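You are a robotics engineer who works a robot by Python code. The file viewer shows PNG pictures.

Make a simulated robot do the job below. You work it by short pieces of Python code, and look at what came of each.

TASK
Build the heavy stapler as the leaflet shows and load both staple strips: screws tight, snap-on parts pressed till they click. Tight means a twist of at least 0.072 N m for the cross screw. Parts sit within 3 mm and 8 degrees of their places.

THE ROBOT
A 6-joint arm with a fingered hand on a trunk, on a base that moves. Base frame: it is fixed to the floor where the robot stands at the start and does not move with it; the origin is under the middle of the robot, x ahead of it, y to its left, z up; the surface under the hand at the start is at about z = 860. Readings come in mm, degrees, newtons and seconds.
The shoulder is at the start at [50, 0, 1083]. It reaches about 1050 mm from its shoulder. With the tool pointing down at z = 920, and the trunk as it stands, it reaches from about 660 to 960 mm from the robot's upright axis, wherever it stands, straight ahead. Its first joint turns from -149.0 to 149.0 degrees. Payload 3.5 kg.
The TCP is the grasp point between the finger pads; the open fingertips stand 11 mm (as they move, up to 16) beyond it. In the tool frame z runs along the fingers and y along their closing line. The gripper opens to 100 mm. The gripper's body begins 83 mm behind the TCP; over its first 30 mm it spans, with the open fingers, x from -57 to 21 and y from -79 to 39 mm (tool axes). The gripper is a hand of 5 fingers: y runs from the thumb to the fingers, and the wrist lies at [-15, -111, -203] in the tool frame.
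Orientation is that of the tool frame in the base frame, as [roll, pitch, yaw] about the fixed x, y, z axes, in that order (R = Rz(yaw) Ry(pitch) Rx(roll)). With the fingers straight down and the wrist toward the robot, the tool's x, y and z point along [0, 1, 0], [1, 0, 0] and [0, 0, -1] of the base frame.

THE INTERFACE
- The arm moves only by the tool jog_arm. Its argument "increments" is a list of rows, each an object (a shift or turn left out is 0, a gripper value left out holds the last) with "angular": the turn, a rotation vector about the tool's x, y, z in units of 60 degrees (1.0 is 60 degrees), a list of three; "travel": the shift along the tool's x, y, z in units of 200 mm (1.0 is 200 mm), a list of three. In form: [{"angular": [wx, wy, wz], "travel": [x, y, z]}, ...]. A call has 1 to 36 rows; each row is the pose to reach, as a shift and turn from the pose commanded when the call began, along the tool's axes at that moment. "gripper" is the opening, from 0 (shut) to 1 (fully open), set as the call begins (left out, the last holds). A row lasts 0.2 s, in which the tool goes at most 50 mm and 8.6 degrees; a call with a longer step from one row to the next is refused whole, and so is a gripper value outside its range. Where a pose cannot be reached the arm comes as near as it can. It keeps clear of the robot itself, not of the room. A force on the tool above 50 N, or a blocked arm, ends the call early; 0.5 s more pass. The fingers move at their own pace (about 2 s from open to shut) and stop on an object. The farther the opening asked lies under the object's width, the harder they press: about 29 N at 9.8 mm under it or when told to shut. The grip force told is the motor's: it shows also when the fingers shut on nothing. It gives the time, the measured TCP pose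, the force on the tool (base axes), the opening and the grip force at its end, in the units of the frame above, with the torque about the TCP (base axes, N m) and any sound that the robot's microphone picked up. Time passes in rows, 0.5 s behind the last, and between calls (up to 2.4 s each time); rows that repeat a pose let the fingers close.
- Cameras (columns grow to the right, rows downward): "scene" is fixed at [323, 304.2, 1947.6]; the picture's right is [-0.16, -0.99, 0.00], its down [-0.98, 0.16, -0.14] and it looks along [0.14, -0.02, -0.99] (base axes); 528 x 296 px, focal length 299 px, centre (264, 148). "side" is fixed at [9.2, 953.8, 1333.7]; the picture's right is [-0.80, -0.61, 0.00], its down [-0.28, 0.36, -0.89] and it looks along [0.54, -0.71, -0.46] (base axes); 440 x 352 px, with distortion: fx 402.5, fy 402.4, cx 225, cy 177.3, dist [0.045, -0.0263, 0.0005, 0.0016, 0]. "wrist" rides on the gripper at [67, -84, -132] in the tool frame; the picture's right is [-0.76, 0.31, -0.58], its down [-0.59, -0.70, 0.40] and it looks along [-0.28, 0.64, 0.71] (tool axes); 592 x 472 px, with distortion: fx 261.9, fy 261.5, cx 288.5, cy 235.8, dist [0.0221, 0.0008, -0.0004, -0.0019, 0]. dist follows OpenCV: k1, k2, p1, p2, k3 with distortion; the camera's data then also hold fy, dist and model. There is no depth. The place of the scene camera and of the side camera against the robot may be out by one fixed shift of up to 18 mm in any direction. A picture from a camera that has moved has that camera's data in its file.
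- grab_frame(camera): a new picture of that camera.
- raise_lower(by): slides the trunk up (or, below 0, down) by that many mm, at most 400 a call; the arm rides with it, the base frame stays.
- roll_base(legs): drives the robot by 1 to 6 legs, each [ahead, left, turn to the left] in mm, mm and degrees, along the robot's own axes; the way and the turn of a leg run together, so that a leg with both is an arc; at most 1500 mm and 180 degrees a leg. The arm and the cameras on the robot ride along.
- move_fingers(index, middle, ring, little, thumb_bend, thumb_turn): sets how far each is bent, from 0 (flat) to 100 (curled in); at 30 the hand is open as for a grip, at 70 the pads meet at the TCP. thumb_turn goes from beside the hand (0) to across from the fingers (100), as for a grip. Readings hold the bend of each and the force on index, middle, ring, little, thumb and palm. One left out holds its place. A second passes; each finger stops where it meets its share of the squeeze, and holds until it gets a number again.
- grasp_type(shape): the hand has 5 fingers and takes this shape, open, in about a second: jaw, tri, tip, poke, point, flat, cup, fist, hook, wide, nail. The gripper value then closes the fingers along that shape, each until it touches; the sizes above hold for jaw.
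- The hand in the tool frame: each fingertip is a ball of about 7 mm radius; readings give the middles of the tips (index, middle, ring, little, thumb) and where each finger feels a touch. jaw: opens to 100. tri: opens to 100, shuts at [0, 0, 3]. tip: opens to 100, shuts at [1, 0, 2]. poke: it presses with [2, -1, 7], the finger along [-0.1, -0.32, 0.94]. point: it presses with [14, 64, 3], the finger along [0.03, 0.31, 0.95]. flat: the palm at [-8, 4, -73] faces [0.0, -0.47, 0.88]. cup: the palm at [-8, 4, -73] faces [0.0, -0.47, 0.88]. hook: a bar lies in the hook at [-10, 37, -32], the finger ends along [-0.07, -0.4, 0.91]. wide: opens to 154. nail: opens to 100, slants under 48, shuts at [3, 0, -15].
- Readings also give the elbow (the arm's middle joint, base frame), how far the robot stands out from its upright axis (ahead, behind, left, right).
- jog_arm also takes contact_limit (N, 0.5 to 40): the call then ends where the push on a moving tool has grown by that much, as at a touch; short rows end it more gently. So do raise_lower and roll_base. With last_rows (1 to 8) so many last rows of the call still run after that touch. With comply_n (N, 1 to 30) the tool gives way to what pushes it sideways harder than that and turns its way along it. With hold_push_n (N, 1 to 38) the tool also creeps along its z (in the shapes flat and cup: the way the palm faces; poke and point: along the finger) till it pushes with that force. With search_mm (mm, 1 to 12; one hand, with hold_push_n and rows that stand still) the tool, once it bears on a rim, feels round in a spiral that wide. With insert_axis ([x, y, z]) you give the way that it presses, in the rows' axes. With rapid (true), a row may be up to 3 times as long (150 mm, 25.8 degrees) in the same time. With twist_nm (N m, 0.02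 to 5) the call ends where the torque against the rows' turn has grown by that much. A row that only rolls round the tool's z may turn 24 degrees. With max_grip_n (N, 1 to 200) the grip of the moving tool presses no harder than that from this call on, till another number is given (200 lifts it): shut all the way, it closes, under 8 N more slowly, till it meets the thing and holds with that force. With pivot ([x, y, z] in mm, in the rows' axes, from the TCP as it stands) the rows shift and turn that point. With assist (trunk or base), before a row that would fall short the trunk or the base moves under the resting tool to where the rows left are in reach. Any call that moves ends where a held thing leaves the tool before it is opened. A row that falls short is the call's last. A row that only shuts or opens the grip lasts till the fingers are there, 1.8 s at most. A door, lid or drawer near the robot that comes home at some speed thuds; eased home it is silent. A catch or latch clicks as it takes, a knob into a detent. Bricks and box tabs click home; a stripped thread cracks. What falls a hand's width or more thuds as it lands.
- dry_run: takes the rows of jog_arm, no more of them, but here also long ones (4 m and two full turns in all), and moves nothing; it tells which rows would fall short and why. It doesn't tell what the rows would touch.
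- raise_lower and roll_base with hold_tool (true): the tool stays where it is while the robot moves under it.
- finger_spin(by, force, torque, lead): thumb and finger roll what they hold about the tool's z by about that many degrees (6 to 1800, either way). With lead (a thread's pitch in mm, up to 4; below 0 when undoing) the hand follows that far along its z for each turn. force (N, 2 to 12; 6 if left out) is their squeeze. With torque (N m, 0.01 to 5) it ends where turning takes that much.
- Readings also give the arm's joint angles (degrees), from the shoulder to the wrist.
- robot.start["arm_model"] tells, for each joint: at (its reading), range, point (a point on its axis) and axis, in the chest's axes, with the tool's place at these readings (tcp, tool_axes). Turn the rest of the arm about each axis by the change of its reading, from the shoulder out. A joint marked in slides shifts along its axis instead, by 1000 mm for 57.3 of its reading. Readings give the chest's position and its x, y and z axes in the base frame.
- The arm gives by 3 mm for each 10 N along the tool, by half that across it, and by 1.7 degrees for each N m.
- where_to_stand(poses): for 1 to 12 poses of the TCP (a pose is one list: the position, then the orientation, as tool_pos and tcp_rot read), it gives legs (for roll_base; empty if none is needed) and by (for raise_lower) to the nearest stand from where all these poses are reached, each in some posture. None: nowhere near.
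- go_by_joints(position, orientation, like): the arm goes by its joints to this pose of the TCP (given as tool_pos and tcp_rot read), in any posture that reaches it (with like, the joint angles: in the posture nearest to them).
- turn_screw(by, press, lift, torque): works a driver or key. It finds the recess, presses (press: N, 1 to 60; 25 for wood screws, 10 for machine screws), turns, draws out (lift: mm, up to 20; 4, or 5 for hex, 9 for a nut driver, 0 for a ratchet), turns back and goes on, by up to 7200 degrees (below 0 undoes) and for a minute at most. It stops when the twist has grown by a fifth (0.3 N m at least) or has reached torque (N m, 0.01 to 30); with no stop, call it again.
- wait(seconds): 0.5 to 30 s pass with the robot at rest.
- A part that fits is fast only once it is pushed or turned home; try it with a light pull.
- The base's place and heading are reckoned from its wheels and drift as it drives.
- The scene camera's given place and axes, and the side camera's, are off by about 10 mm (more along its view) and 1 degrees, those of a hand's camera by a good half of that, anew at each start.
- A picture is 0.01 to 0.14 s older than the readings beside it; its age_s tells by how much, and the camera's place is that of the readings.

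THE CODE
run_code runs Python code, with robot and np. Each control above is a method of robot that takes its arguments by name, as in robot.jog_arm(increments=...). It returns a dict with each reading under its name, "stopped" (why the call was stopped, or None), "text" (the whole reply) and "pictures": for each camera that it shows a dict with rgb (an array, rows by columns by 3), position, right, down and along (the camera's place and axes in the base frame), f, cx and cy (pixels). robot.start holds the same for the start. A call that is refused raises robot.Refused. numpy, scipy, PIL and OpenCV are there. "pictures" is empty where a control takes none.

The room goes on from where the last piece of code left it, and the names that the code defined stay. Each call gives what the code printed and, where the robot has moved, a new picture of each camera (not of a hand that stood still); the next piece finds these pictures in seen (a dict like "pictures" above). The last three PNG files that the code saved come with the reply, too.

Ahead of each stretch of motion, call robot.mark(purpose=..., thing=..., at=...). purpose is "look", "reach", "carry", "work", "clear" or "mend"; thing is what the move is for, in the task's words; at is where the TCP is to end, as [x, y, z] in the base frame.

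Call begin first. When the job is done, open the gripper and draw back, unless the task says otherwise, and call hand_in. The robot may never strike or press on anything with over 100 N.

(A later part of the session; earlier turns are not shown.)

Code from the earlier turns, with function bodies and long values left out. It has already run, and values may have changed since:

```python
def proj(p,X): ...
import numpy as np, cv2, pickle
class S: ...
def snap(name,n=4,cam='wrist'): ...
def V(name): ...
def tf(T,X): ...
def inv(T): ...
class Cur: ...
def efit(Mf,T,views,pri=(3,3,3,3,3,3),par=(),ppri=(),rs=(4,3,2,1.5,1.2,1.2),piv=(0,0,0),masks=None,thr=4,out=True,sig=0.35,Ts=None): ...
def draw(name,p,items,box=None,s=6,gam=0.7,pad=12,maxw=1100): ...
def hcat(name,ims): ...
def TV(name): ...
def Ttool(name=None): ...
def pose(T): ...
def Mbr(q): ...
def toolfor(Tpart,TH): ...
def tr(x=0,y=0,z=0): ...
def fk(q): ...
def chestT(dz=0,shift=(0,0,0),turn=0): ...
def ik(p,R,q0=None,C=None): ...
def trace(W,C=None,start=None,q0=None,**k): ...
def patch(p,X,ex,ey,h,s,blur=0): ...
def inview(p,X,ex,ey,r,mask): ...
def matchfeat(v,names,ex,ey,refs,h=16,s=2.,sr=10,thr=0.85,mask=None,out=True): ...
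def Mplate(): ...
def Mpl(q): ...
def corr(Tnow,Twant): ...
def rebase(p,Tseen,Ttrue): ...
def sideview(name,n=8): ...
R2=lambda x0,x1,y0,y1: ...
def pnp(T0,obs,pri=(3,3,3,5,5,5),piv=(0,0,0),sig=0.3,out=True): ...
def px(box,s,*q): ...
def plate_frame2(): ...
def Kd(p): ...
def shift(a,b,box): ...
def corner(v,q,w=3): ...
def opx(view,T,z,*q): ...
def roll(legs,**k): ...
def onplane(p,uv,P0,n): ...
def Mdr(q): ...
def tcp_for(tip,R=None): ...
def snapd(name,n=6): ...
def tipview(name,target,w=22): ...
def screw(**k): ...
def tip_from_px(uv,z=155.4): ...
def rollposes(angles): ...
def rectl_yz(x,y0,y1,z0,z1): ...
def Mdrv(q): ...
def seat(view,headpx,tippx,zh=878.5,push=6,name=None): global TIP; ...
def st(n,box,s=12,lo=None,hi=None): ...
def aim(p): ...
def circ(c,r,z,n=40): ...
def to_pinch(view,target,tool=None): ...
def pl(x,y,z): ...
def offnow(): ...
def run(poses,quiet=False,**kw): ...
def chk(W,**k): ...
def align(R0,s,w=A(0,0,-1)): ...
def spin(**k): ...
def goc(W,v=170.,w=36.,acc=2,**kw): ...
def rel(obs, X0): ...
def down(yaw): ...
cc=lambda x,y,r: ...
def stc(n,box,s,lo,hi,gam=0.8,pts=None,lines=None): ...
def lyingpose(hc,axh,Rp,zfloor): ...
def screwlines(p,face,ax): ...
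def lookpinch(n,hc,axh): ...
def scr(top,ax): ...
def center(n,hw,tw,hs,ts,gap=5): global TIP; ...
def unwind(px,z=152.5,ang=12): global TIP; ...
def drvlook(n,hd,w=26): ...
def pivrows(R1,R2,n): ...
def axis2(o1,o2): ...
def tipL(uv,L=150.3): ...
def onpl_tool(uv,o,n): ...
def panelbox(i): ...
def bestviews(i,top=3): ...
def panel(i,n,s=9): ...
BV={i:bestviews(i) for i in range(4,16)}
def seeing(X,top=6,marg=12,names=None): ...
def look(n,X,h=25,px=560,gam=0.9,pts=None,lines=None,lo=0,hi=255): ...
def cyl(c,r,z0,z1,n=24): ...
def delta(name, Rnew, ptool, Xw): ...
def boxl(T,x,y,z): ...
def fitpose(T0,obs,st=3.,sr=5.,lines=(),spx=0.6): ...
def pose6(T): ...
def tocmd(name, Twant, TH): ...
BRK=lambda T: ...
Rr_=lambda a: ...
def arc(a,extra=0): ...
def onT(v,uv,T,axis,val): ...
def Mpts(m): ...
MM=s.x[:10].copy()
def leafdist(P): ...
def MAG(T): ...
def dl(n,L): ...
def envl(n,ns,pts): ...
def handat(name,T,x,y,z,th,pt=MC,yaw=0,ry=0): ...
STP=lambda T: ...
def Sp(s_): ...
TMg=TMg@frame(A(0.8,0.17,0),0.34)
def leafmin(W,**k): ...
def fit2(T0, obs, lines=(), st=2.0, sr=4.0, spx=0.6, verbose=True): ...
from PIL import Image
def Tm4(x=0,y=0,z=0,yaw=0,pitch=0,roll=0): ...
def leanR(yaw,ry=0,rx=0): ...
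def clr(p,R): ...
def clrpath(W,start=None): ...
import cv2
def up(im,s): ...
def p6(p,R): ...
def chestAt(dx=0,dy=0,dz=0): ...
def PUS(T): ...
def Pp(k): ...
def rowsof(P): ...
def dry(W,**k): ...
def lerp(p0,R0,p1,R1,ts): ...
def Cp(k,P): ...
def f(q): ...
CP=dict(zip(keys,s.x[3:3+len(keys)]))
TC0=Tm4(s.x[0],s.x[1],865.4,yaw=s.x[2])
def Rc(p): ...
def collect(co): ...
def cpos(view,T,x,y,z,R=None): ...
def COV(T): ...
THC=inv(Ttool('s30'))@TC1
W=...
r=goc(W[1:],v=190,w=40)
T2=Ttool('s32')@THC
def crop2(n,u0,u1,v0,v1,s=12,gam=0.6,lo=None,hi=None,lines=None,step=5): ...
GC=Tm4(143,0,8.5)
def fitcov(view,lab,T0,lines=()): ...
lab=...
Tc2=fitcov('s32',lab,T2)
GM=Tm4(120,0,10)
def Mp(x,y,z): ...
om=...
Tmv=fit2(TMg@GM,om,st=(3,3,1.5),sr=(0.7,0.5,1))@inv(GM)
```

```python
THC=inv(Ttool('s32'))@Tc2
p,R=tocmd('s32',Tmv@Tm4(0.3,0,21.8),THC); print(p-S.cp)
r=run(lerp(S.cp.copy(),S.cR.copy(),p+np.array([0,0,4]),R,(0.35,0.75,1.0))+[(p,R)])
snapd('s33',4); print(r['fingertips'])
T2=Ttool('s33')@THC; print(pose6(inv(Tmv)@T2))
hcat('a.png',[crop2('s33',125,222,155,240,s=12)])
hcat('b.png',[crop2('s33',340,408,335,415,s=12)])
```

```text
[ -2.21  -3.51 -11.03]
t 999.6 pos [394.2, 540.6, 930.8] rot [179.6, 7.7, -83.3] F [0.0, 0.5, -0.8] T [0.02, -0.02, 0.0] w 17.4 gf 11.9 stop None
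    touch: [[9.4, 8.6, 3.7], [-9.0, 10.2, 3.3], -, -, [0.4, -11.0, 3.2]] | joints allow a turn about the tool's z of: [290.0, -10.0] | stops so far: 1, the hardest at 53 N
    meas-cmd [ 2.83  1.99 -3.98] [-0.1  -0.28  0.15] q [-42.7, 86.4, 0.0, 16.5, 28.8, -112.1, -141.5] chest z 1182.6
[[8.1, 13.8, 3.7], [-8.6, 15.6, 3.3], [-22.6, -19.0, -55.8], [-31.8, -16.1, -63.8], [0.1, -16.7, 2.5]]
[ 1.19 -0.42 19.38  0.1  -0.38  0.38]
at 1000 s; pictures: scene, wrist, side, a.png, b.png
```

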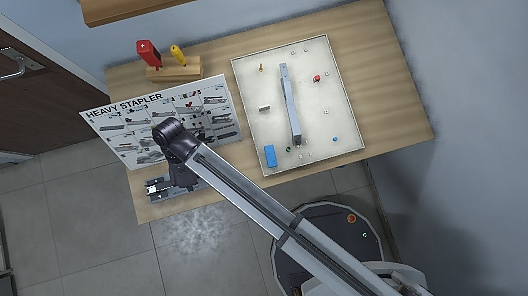

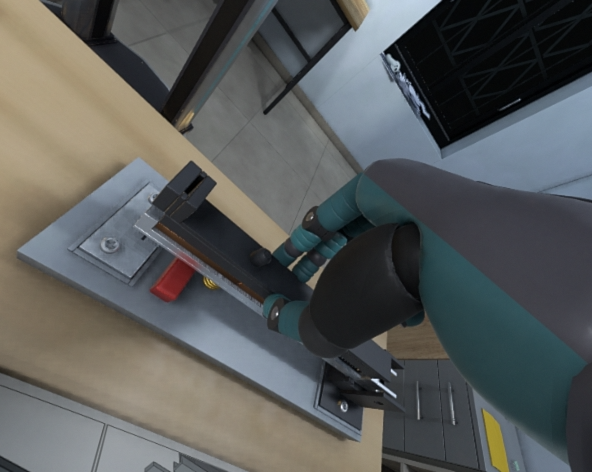

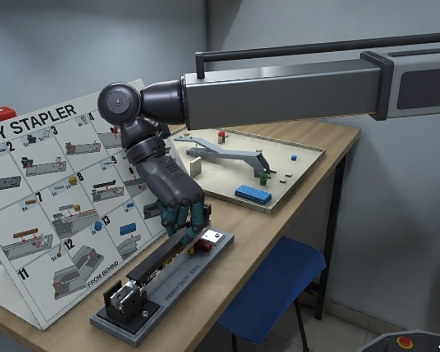

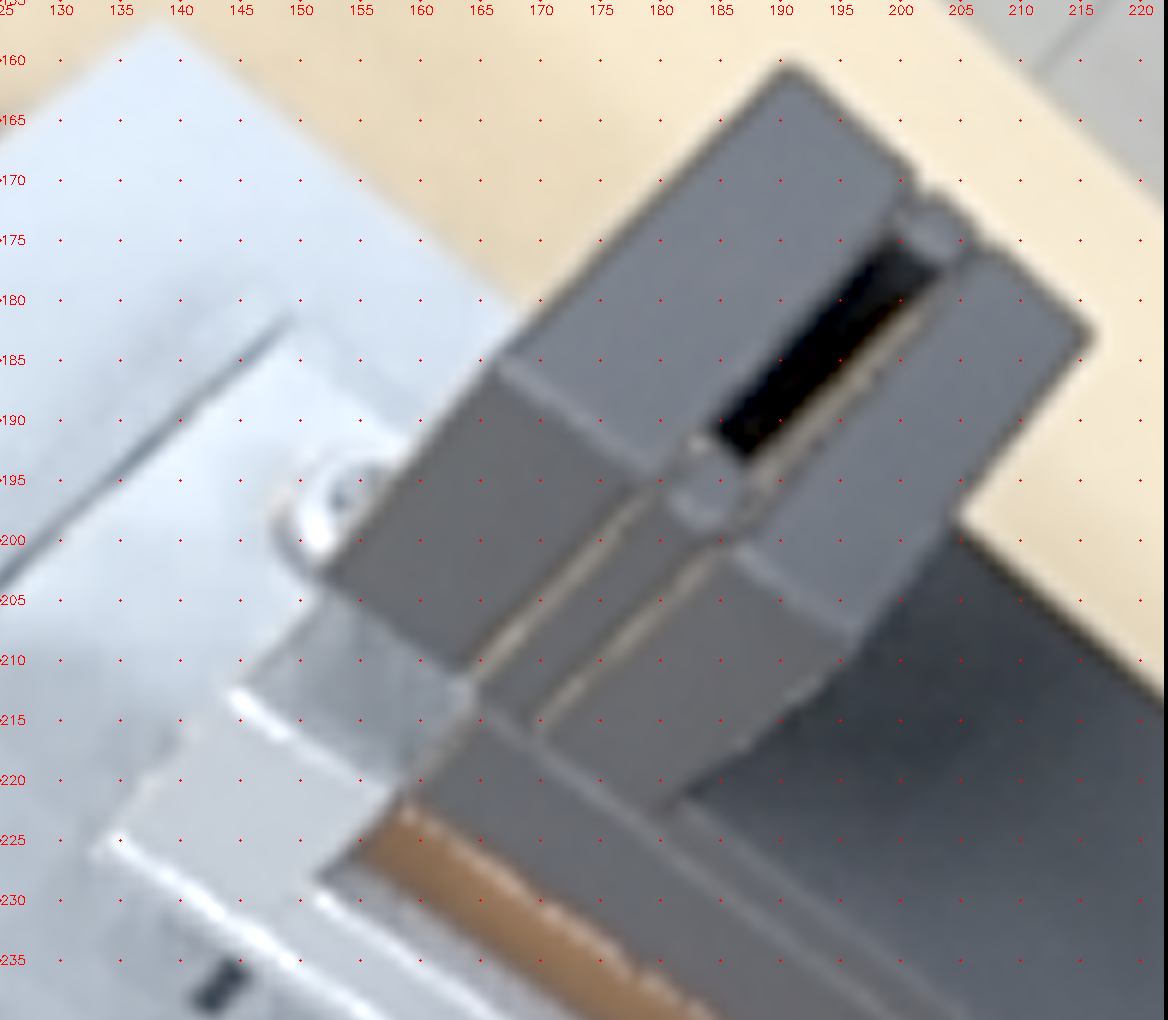

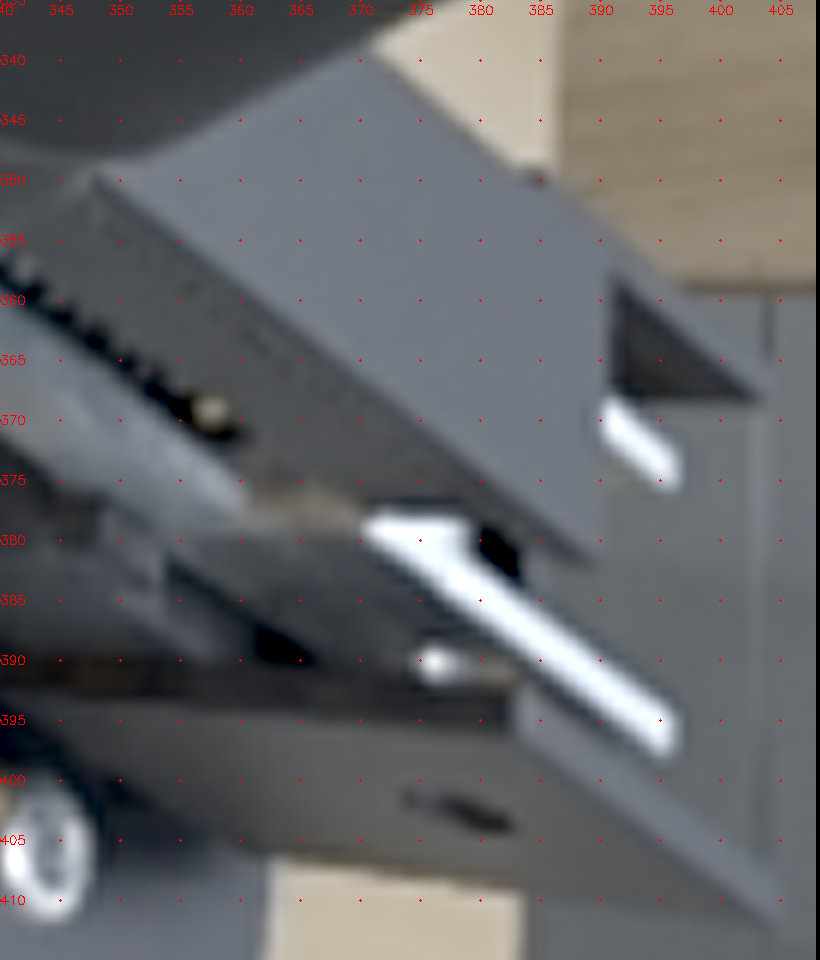

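```python
om=[('s33',Mp(230,10.25,19.5),(143.9,212.6)),('s33',Mp(223.25,10.25,19.5),(156.8,221.2)),('s33',Mp(230,10.25,0),(133.8,225)),('s33',Mp(24.85,10.25,19.94),(370.5,379.3)),('s33',Mp(-13.46,10.25,19.94),(395.5,398.3))]
Tmv2=fit2(Tmv@GM,om,st=(2,2,1.0),sr=(0.5,0.4,0.6))@inv(GM)
print('cover in mag',pose6(inv(Tmv2)@T2), tf(inv(Tmv2)@T2,(221.8,0,0)), tf(inv(Tmv2)@T2,(25.4,0,0)))
hcat('a.png',[crop2('s33',125,222,155,240,s=7,lines=COV(T2)+MAG(Tmv2)),crop2('s33',340,408,335,420,s=7,lines=COV(T2)+MAG(Tmv2))])
```

```text
dq [ 0.48  0.51 -1.21 -0.22 -0.26  0.12] sd [0.16 0.32 0.57 0.46 0.27 0.16] res [ 0.6 -0.2 -0.4 -0.2 -0.2  0.3  0.3  0.2  0.1 -0.1]
cover in mag [ 0.75 -0.72 21.12  0.32 -0.13  0.26] [222.55   0.27  21.61] [26.15 -0.61 21.18]
at 1000 s; pictures: a.png
```

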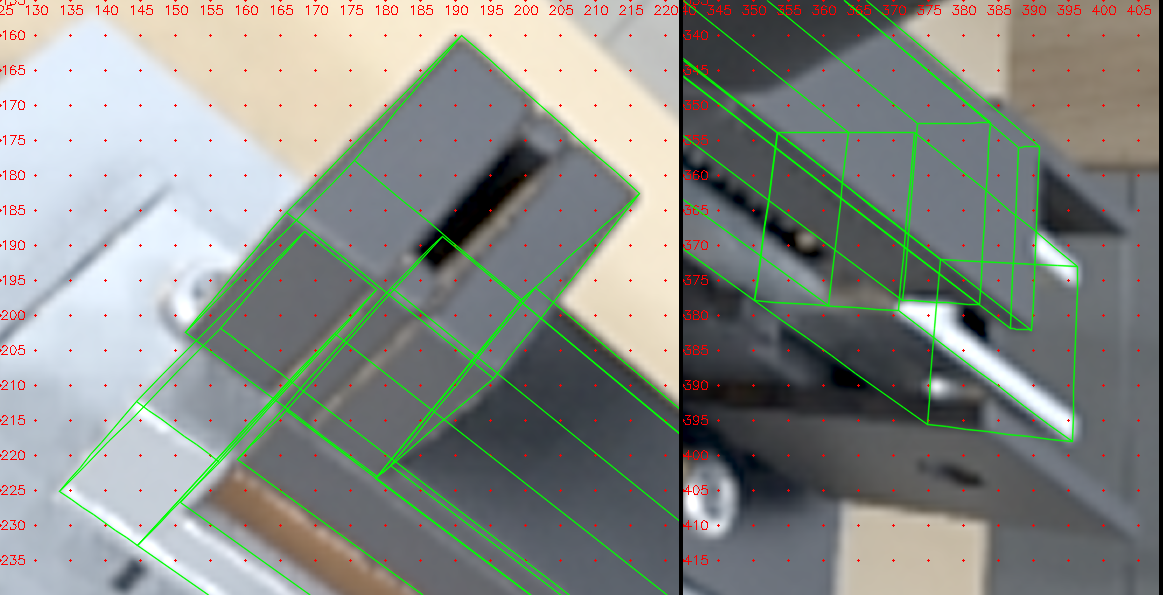

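```python
p,R=tocmd('s33',Tmv2@Tm4(0.5,0,21.0),THC); print(p-S.cp)
r=run([(p+np.array([0,0,-1.3*i]),R) for i in range(1,11)],contact_limit=2.0)
snapd('s34',4); print(r['fingertips'])
T2=Ttool('s34')@THC; print(pose6(inv(Tmv2)@T2))
hcat('a.png',[crop2('s34',130,222,155,240,s=9),crop2('s34',345,420,335,420,s=9)])
```

```text
[ 0.11  0.24 -0.43]
t 1001.4 pos [394.8, 541.4, 924.9] rot [179.1, 7.7, -83.9] F [-0.3, 0.3, -0.1] T [-0.01, -0.02, -0.01] w 17.0 gf 11.6 stop stopped in row 6: the force on the tool changed by as much as was asked; the commanded pose now lies on the row's line, as far along as the tool got
    touch: [[9.0, 8.9, 2.6], [-9.2, 9.2, 3.6], -, -, [-0.1, -10.8, 2.8]] | joints allow a turn about the tool's z of: [290.0, -10.0] | stops so far: 1, the hardest at 53 N | stopped in row 6: the force on the tool changed by as much as was asked; the commanded pose now lies on the row's line, as far along as the tool got
    meas-cmd [ 3.   3.  -2.2] [-0.23 -0.12 -0.12] q [-42.6, 85.9, 0.0, 16.5, 29.2, -111.8, -141.3] chest z 1182.6
[[8.1, 13.8, 3.7], [-8.6, 15.6, 3.3], [-22.6, -19.0, -55.8], [-31.8, -16.1, -63.8], [0.1, -16.7, 2.5]]
[ 0.2   0.87 15.81 -0.07 -0.04 -0.26]
at 1001 s; pictures: scene, wrist, side, a.png
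```

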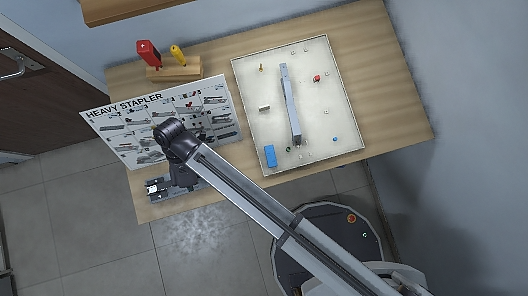

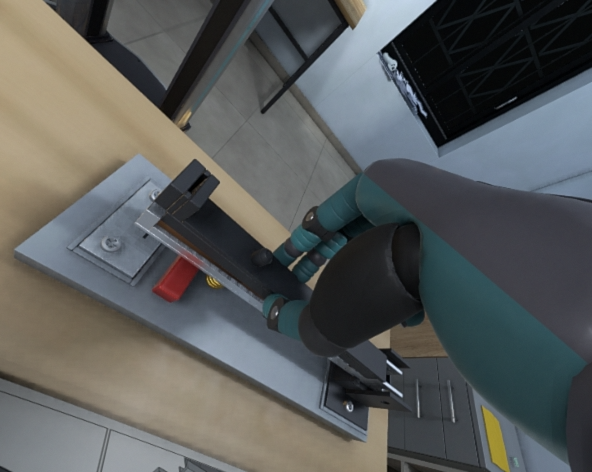

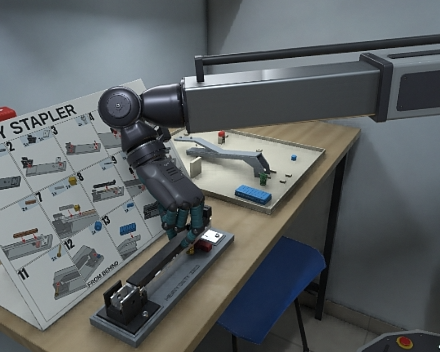

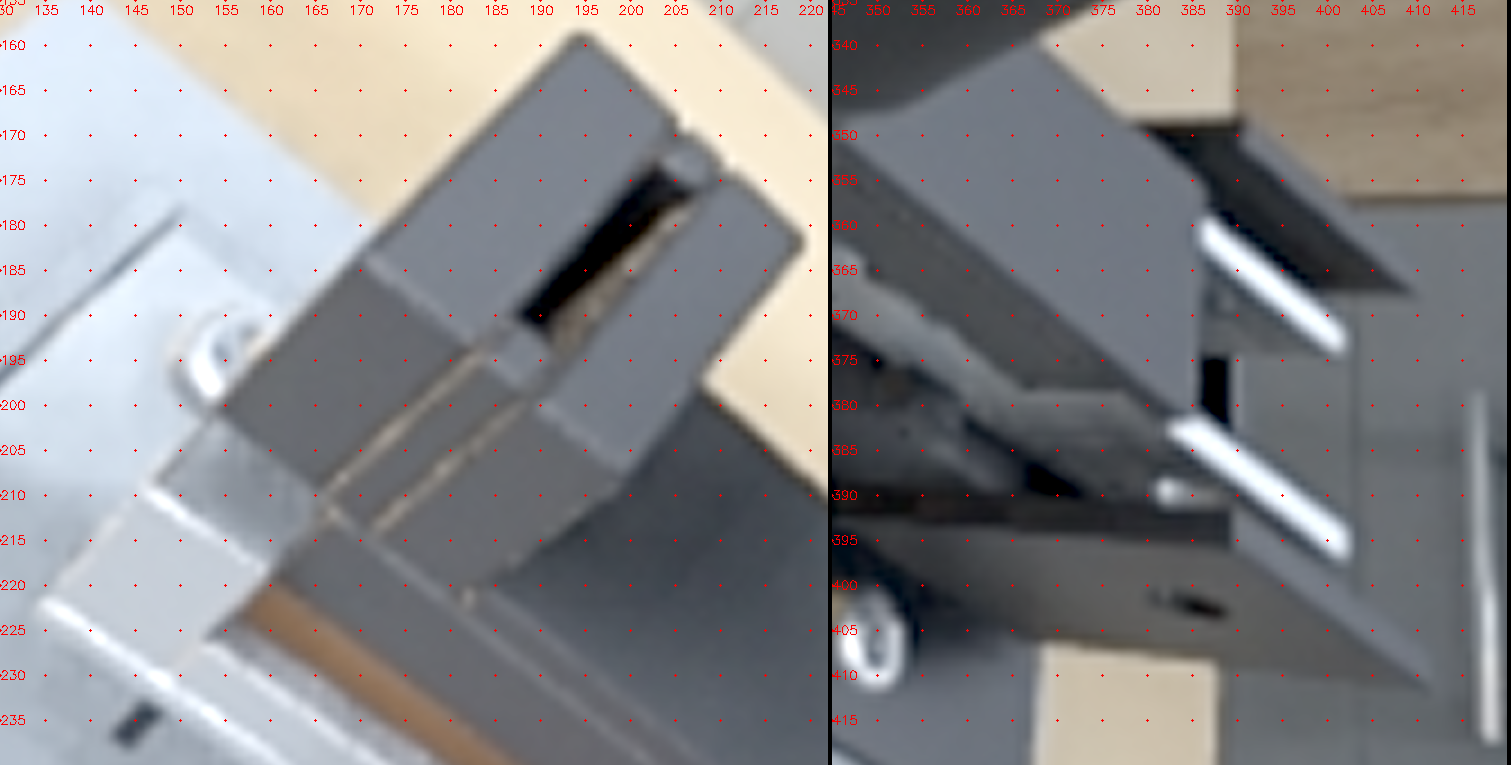

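```python
hcat('a.png',[crop2('s34',140,185,195,235,s=20,step=5),crop2('s34',360,400,350,390,s=20)])
lab={'f-':(194.4,158.2),'b-':(219.6,182),'b+':(199,207.3),'f+':(170.2,183),'fb+':(154,200.3),'sf+':(160.7,218.3),'r-':(386.7,356.5),'r+':(385.7,381.3),'sr+':(366,378)}
o=[('s34',Cp(k,CP)-GC[:3,3],uv) for k,uv in lab.items()]
Tc3=fit2(T2@GC,o,st=(0.7,0.7,1.2),sr=(2,4,2))@inv(GC)
om=[('s34',Mp(230,10.25,19.5),(146,209.3)),('s34',Mp(223.25,10.25,19.5),(159.3,218.2)),('s34',Mp(230,10.25,0),(134.3,221.8)),('s34',Mp(-13.46,10.25,19.94),(402.2,397.6)),('s34',Mp(-13.46,-8,19.94),(402,374.8))]
Tmv3=fit2(Tmv2@GM,om,st=(2,2,1.0),sr=(0.5,0.4,0.6))@inv(GM)
print('cover in mag',pose6(inv(Tmv3)@Tc3), tf(inv(Tmv3)@Tc3,(221.8,0,0)), tf(inv(Tmv3)@Tc3,(25.4,0,0)))
```

```text
dq [-0.06 -0.32 -0.55  0.5  -1.64 -0.2 ] sd [0.12 0.32 0.46 0.62 0.2  0.16] res [ 0.3  0.1 -0.1 -0.5 -0.   0.2 -0.1  0.2 -0.  -0.2 -0.2  0.1 -0.4 -0.3 -0.5  0.7  1.  -0.3]
dq [-0.14  0.8   0.54 -0.12 -0.06 -0.01] sd [0.16 0.36 0.62 0.45 0.27 0.16] res [ 0.3 -0.4 -0.6 -0.3  0.3  0.9 -0.3  0.   0.1 -0.1]
cover in mag [ 0.59  0.3  10.74  0.54 -1.63 -0.45] [222.29  -1.46  17.04] [25.98  0.1  11.46]
at 1001 s; pictures: a.png
```

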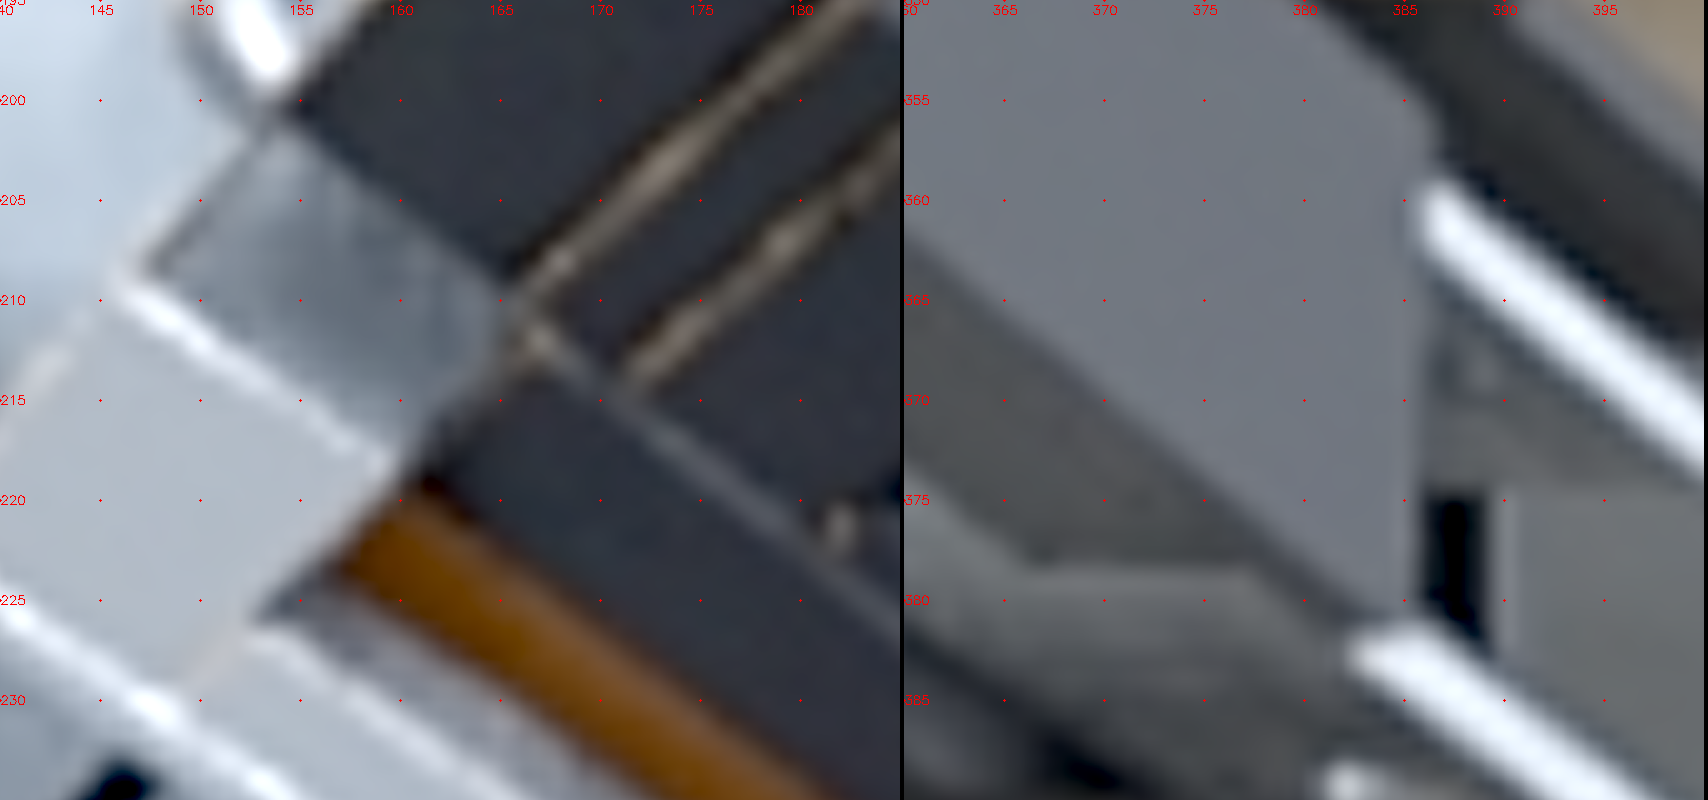

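```python
THC=inv(Ttool('s34'))@Tc3
P=[]
for x,y,z,pit,yw in [(0.5,0.3,11.8,-1.63,-0.4),(0.2,0.1,11.8,-1.63,0.0),(0.2,0.1,11.5,-1.35,0.0),(0.2,0.1,11.2,-1.05,0),(0.2,0.1,10.9,-0.75,0),(0.25,0.1,10.6,-0.45,0),(0.3,0.1,10.4,-0.15,0),(0.3,0.1,10.0,0,0)]:
    P.append(tocmd('s34',Tmv3@Tm4(x,y,z,yaw=yw,pitch=pit),THC))
print([np.round(q[0]-S.cp,1) for q in P])
r=run(P,contact_limit=2.5)
snapd('s35',4); print(r['fingertips'])
T2=Ttool('s35')@THC; print(pose6(inv(Tmv3)@T2))
hcat('a.png',[crop2('s35',130,222,155,240,s=9),crop2('s35',345,420,335,420,s=9)])
```

```text
[array([0.3, 0.1, 1.1]), array([1. , 0.5, 1. ]), array([1. , 0.4, 0.1]), array([ 1. ,  0.4, -1. ]), array([ 1. ,  0.3, -2. ]), array([ 1. ,  0.1, -3.1]), array([ 1.,  0., -4.]), array([ 1. , -0. , -4.8])]
t 1003.2 pos [395.6, 541.7, 925.4] rot [178.5, 8.7, -83.4] F [0.4, 0.9, 0.4] T [-0.04, -0.05, 0.05] w 16.7 gf 11.9 stop stopped in row 6: the force on the tool changed by as much as was asked; the commanded pose now lies on the row's line, as far along as the tool got
    touch: [[8.2, 9.7, 2.5], [-8.5, 10.7, 2.7], -, -, [0.8, -10.7, 3.0]] | joints allow a turn about the tool's z of: [290.0, -10.0] | stops so far: 1, the hardest at 53 N | stopped in row 6: the force on the tool changed by as much as was asked; the commanded pose now lies on the row's line, as far along as the tool got
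    meas-cmd [ 3.   3.  -2.2] [0. 0. 0.] q [-42.4, 85.7, 0.0, 16.7, 30.0, -112.0, -142.2] chest z 1182.6
[[8.1, 15.0, 4.0], [-8.6, 15.6, 3.3], [-22.6, -19.0, -55.8], [-31.8, -16.1, -63.8], [-0.1, -16.0, 3.0]]
[-0.08 -0.35 13.17 -0.06 -0.65  0.17]
at 1003 s; pictures: scene, wrist, side, a.png
```

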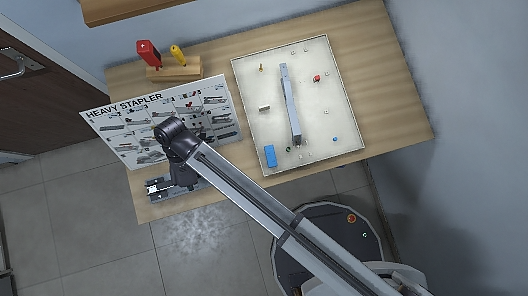

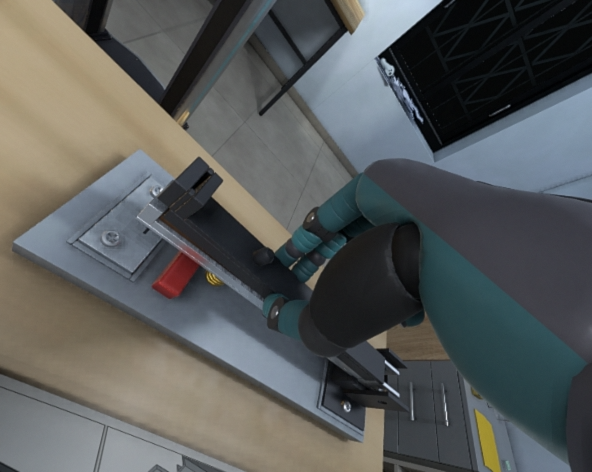

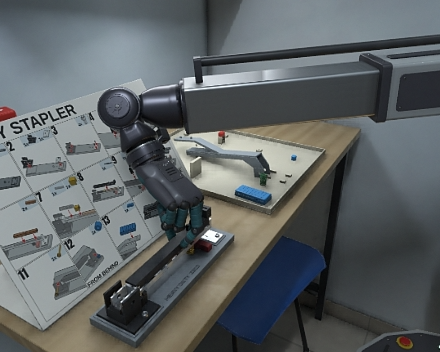

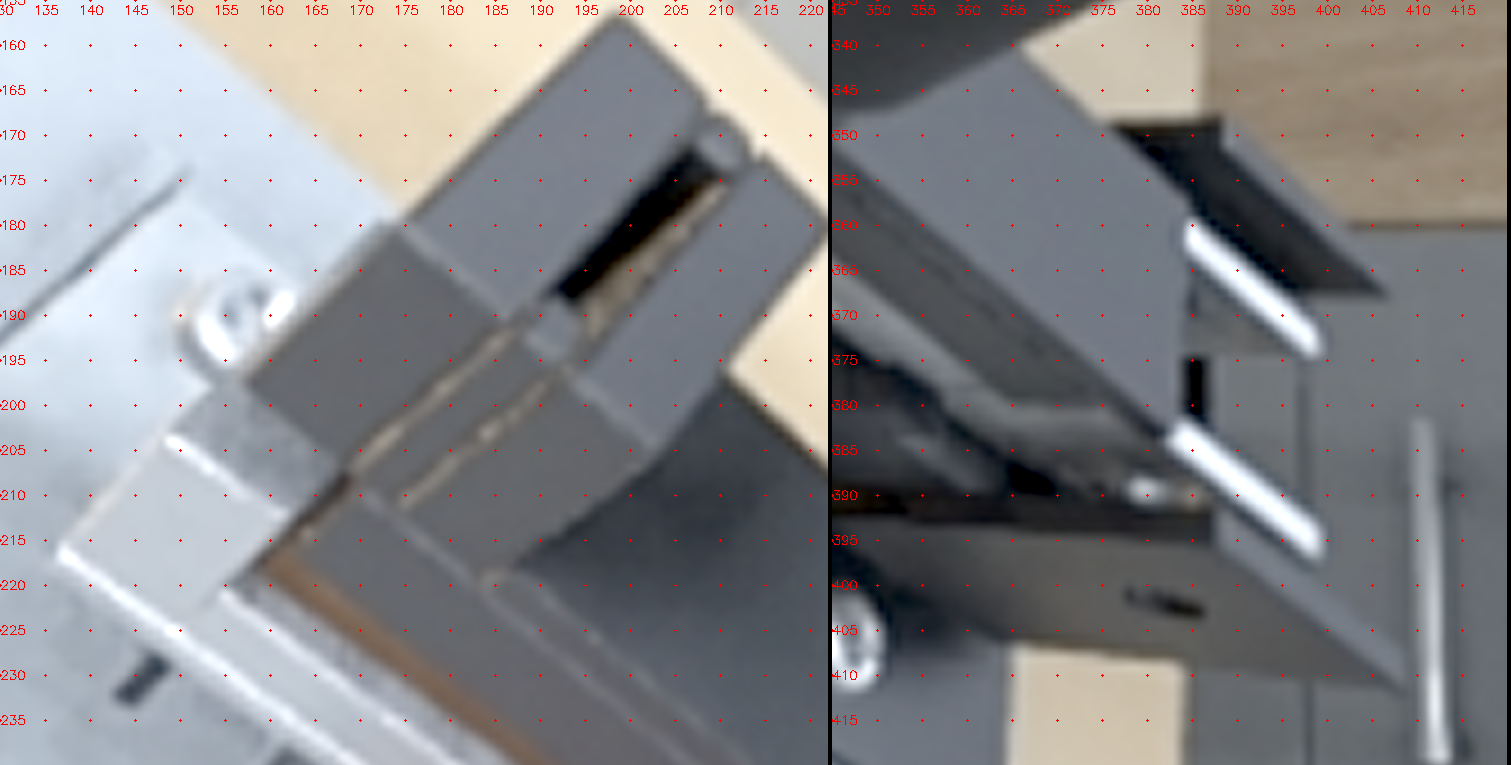

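```python
hcat('a.png',[crop2('s35',132,228,150,235,s=12)])
hcat('b.png',[crop2('s35',150,290,200,320,s=9,gam=0.5)])
```

```text
at 1003 s; pictures: a.png, b.png
```

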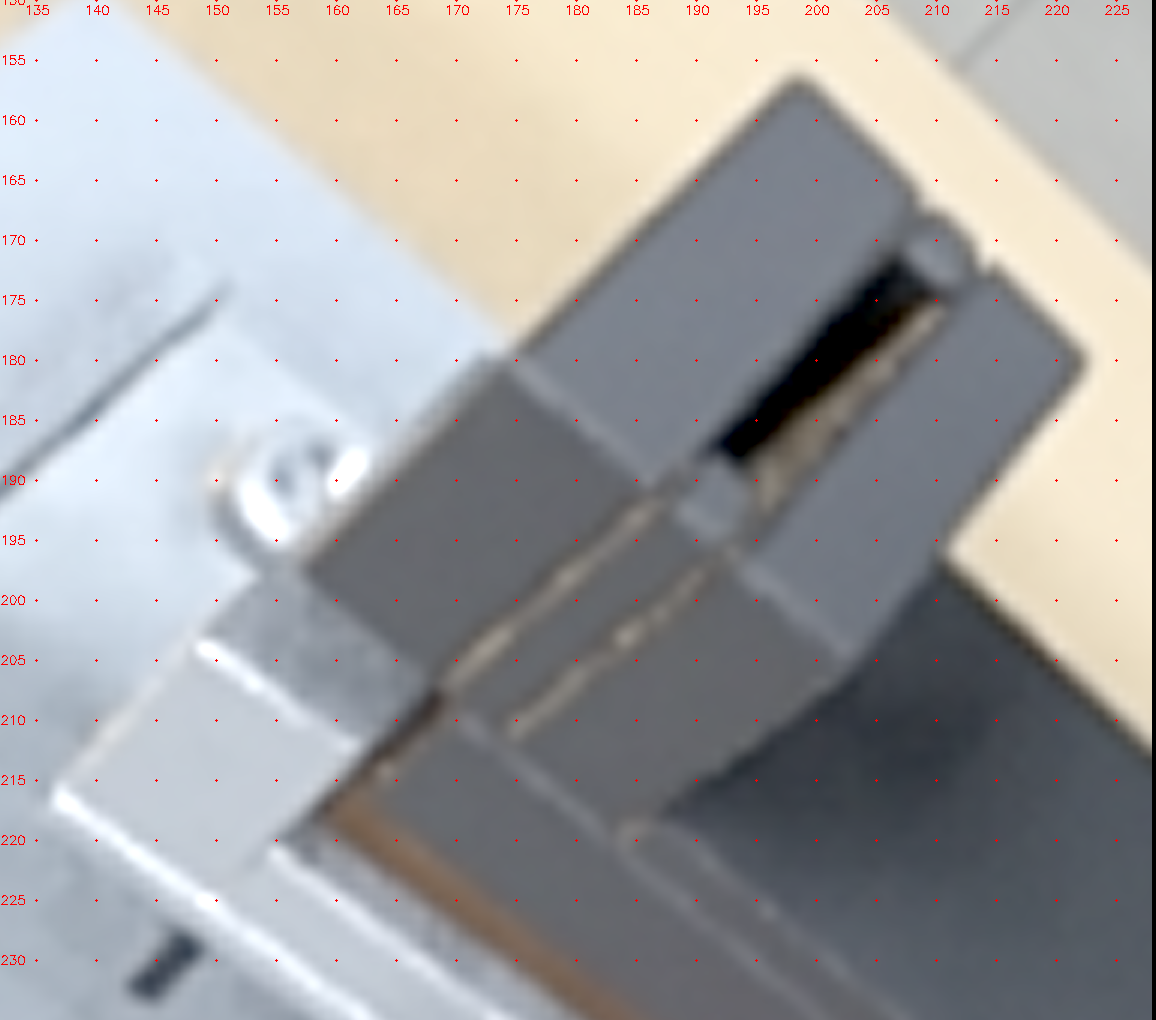

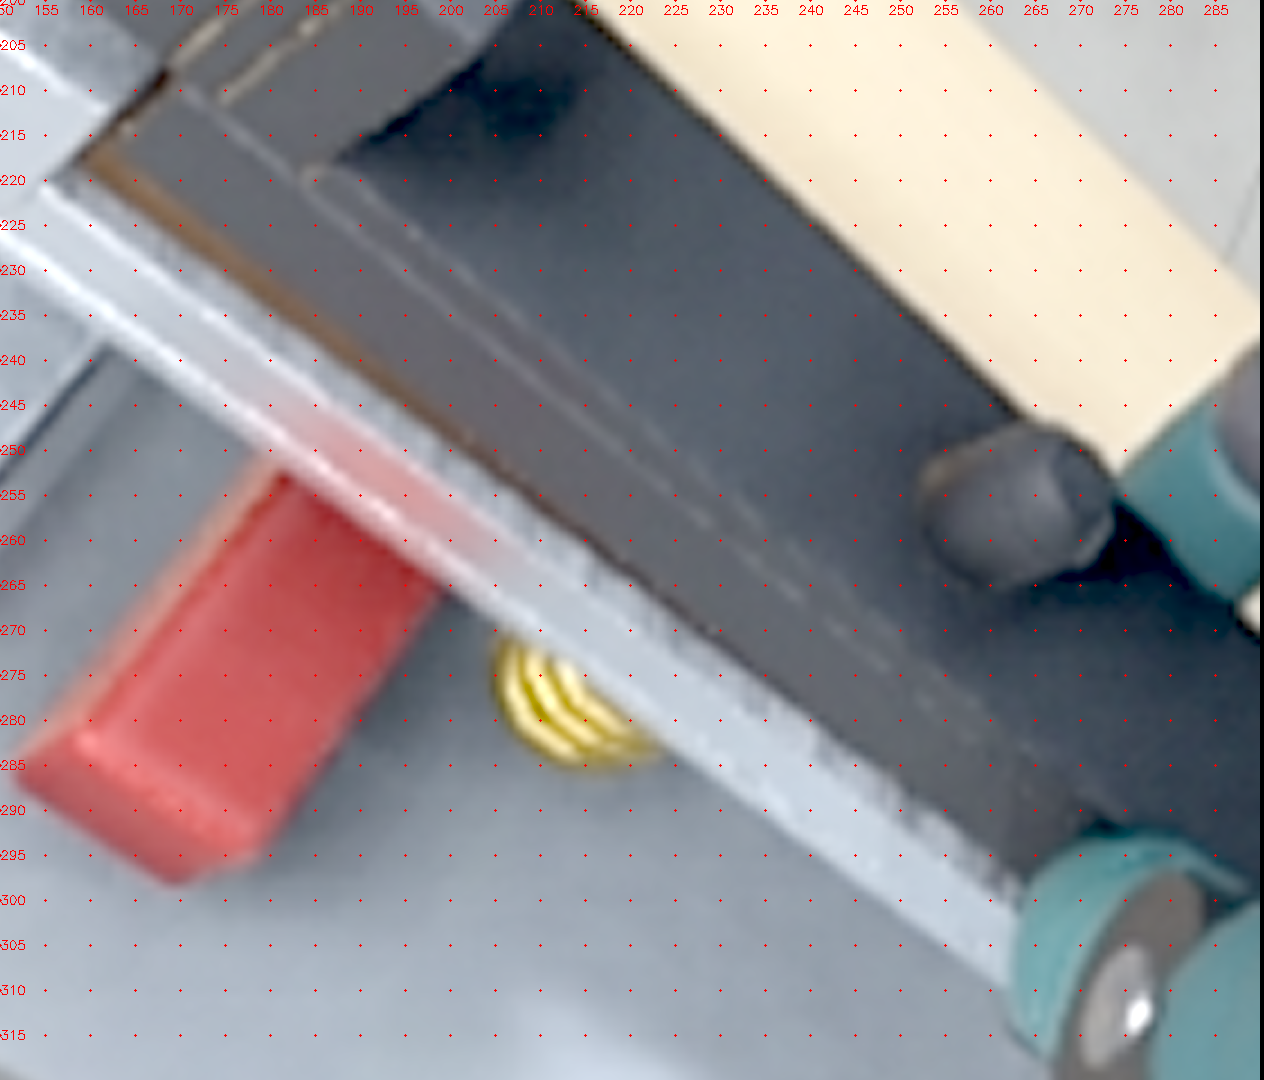

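```python
lab={'f-':(198.5,155.7),'b-':(222.8,180),'b+':(202.5,205.3),'f+':(174.3,180.3),'fb+':(157.2,197.6),'sf+':(162.8,216),'r-':(384.8,358.5),'r+':(383.7,383.5),'sr+':(364,379.8)}
o=[('s35',Cp(k,CP)-GC[:3,3],uv) for k,uv in lab.items()]
Tc4=fit2(T2@GC,o,st=(0.7,0.7,1.2),sr=(2,4,2))@inv(GC)
om=[('s35',Mp(230,10.25,19.5),(148.4,203.8)),('s35',Mp(223.25,10.25,19.5),(161.8,212.5)),('s35',Mp(230,-10.25,19.5),(172.8,179.2)),('s35',Mp(230,10.25,0),(136.4,216.5)),('s35',Mp(-13.46,10.25,19.94),(399.2,397.5)),('s35',Mp(-13.46,-8,19.94),(399.3,375))]
Tmv4=fit2(Tmv3@GM,om,st=(2,2,1.0),sr=(0.5,0.4,0.6))@inv(GM)
print('cover in mag',pose6(inv(Tmv4)@Tc4), tf(inv(Tmv4)@Tc4,(221.8,0,0)), tf(inv(Tmv4)@Tc4,(25.4,0,0)))
snap('sd35',8,'side')
Image.fromarray(up(S.views['sd35']['rgb'][205:335,95:235],8)).save('a.png')
hcat('b.png',[panel(8,BV[8][0][1]),panel(9,BV[9][0][1])])
```

```text
dq [-0.14 -0.01  0.3   0.34 -0.94 -0.73] sd [0.13 0.32 0.45 0.62 0.2  0.16] res [ 0.3  0.5  0.1 -0.  -0.1  0.  -0.1 -0.  -0.3 -0.4 -0.1 -0.1 -0.4 -0.3 -0.6  0.5  1.  -0.3]
dq [ 0.22 -0.39  0.26 -0.15  0.11 -0.06] sd [0.14 0.36 0.56 0.45 0.24 0.16] res [ 0.5 -0.6 -0.8  0.   0.5 -0.1 -0.1  0.8 -0.2  0.1  0.1 -0.2]
cover in mag [-0.26  1.78 10.66  0.45 -1.69 -0.5 ] [221.44  -0.16  17.22] [25.13  1.56 11.41]
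at 1003 s; pictures: a.png, b.png
```

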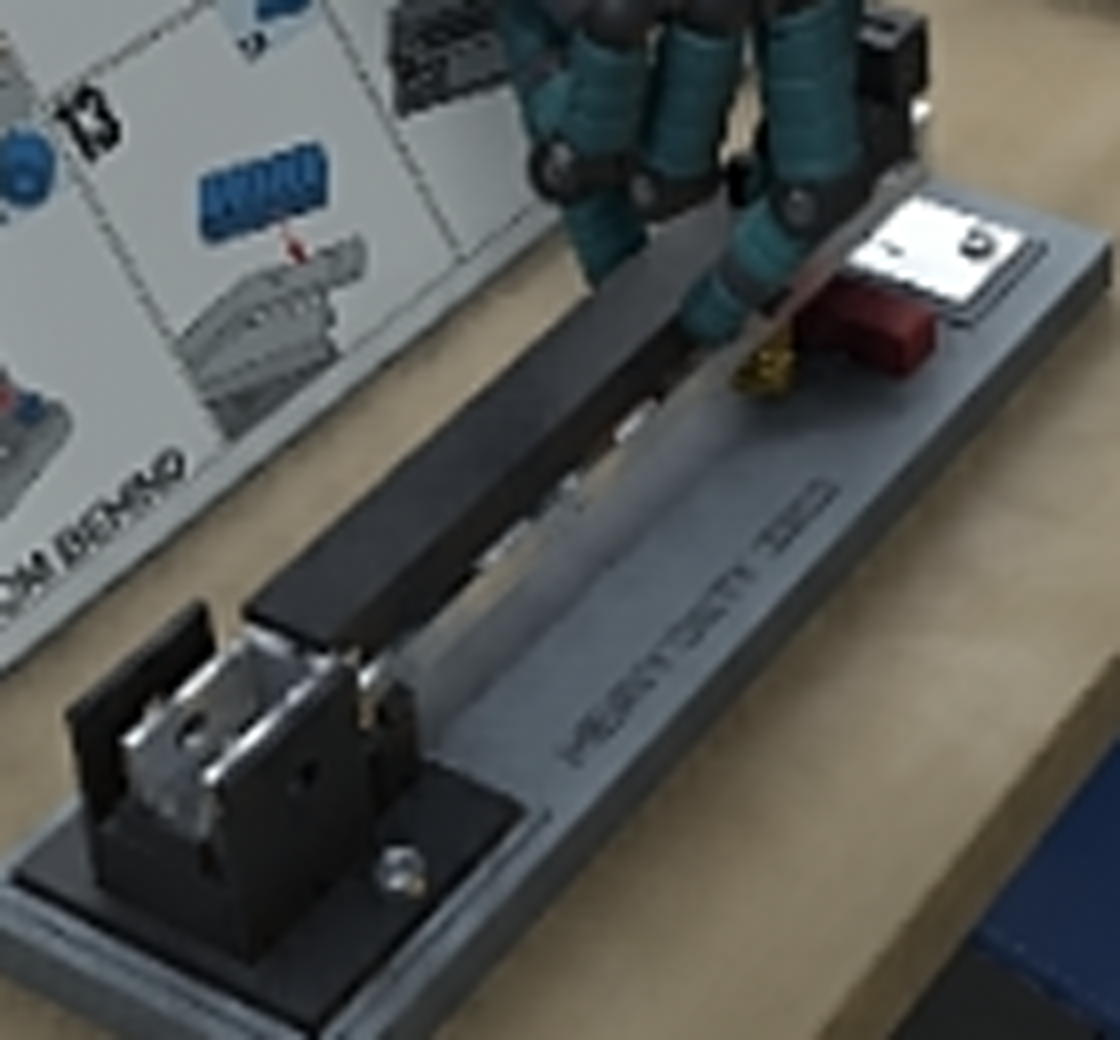

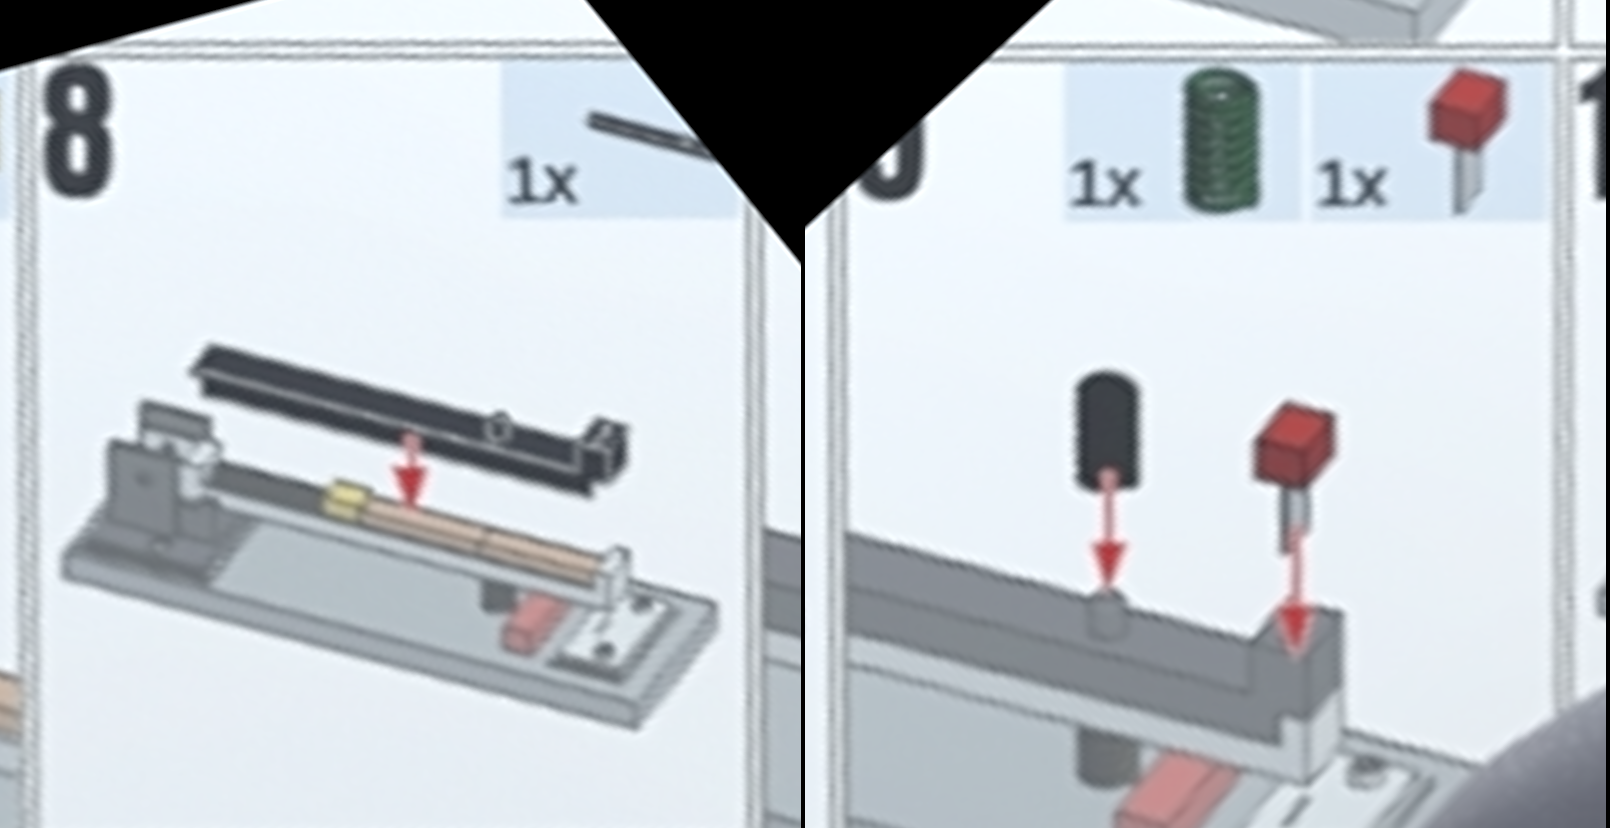

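```python
def stl(T,dy=0): return [tf(T,np.array([(223.2,6.4+dy,16),(163,6.4+dy,16)])),tf(T,np.array([(223.2,6.4+dy,16),(223.2,6.4+dy,7.7)])),tf(T,np.array([(223.2,8,10.5),(163,8,10.5)])),tf(T,np.array([(223.2,10.25,10.5),(163,10.25,10.5)])),tf(T,np.array([(223.25,10.25,10.5),(223.25,10.25,19.5),(230,10.25,19.5)]))]
Tc_33=Ttool('s33')@inv(Ttool('s32'))@Tc2
def skl(T): return [tf(T,np.array([(163,10.1,0),(221.8,10.1,0),(221.8,10.1,9.9),(229.8,10.1,9.9)]))]
hcat('a.png',[crop2('s32',135,185,200,245,s=12,lines=stl(Tmv)+skl(Tc2)),crop2('s33',140,190,200,245,s=12,lines=stl(Tmv2)+skl(Tc_33))])
hcat('b.png',[crop2('s34',140,190,200,245,s=12,lines=stl(Tmv3)+skl(Tc3)),crop2('s35',140,190,195,240,s=12,lines=stl(Tmv4)+skl(Tc4))])
print(seeing(tf(TC0,(230,0,5)),top=25))
```

```text
[(148, 's27', [0.02, 0.59, -0.81]), (148, 's28', [0.02, 0.59, -0.81]), (149, 's30', [0.03, 0.59, -0.8]), (158, 's29', [0.15, 0.6, -0.79]), (175, 's26', [0.02, 0.48, -0.88]), (178, 'g9', [0.81, -0.11, -0.58]), (184, 's31', [0.02, 0.47, -0.88]), (200, 'p10', [0.73, 0.44, -0.52]), (202, 'p11', [0.73, 0.44, -0.53]), (210, 's1', [-0.51, 0.44, -0.74]), (230, 'a2', [-0.03, 0.92, -0.39]), (231, 'a3', [-0.03, 0.92, -0.39]), (232, 'p9', [0.67, 0.42, -0.62]), (240, 'a7', [0.19, -0.85, -0.49]), (243, 'a6', [0.2, -0.84, -0.5]), (246, 'p12', [0.64, 0.36, -0.68]), (250, 'i5', [0.61, -0.65, -0.46]), (257, 'a1', [-0.03, 0.87, -0.49]), (257, 'a4', [-0.03, 0.87, -0.49]), (258, 'i4', [0.6, -0.64, -0.49]), (262, 'a5', [0.17, -0.8, -0.58]), (263, 's17', [-0.41, 0.81, -0.41]), (267, 'i6', [0.59, -0.62, -0.52]), (268, 's16', [-0.41, 0.81, -0.43]), (268, 's8', [-0.18, 0.44, -0.88])]
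at 1003 s; pictures: a.png, b.png
```

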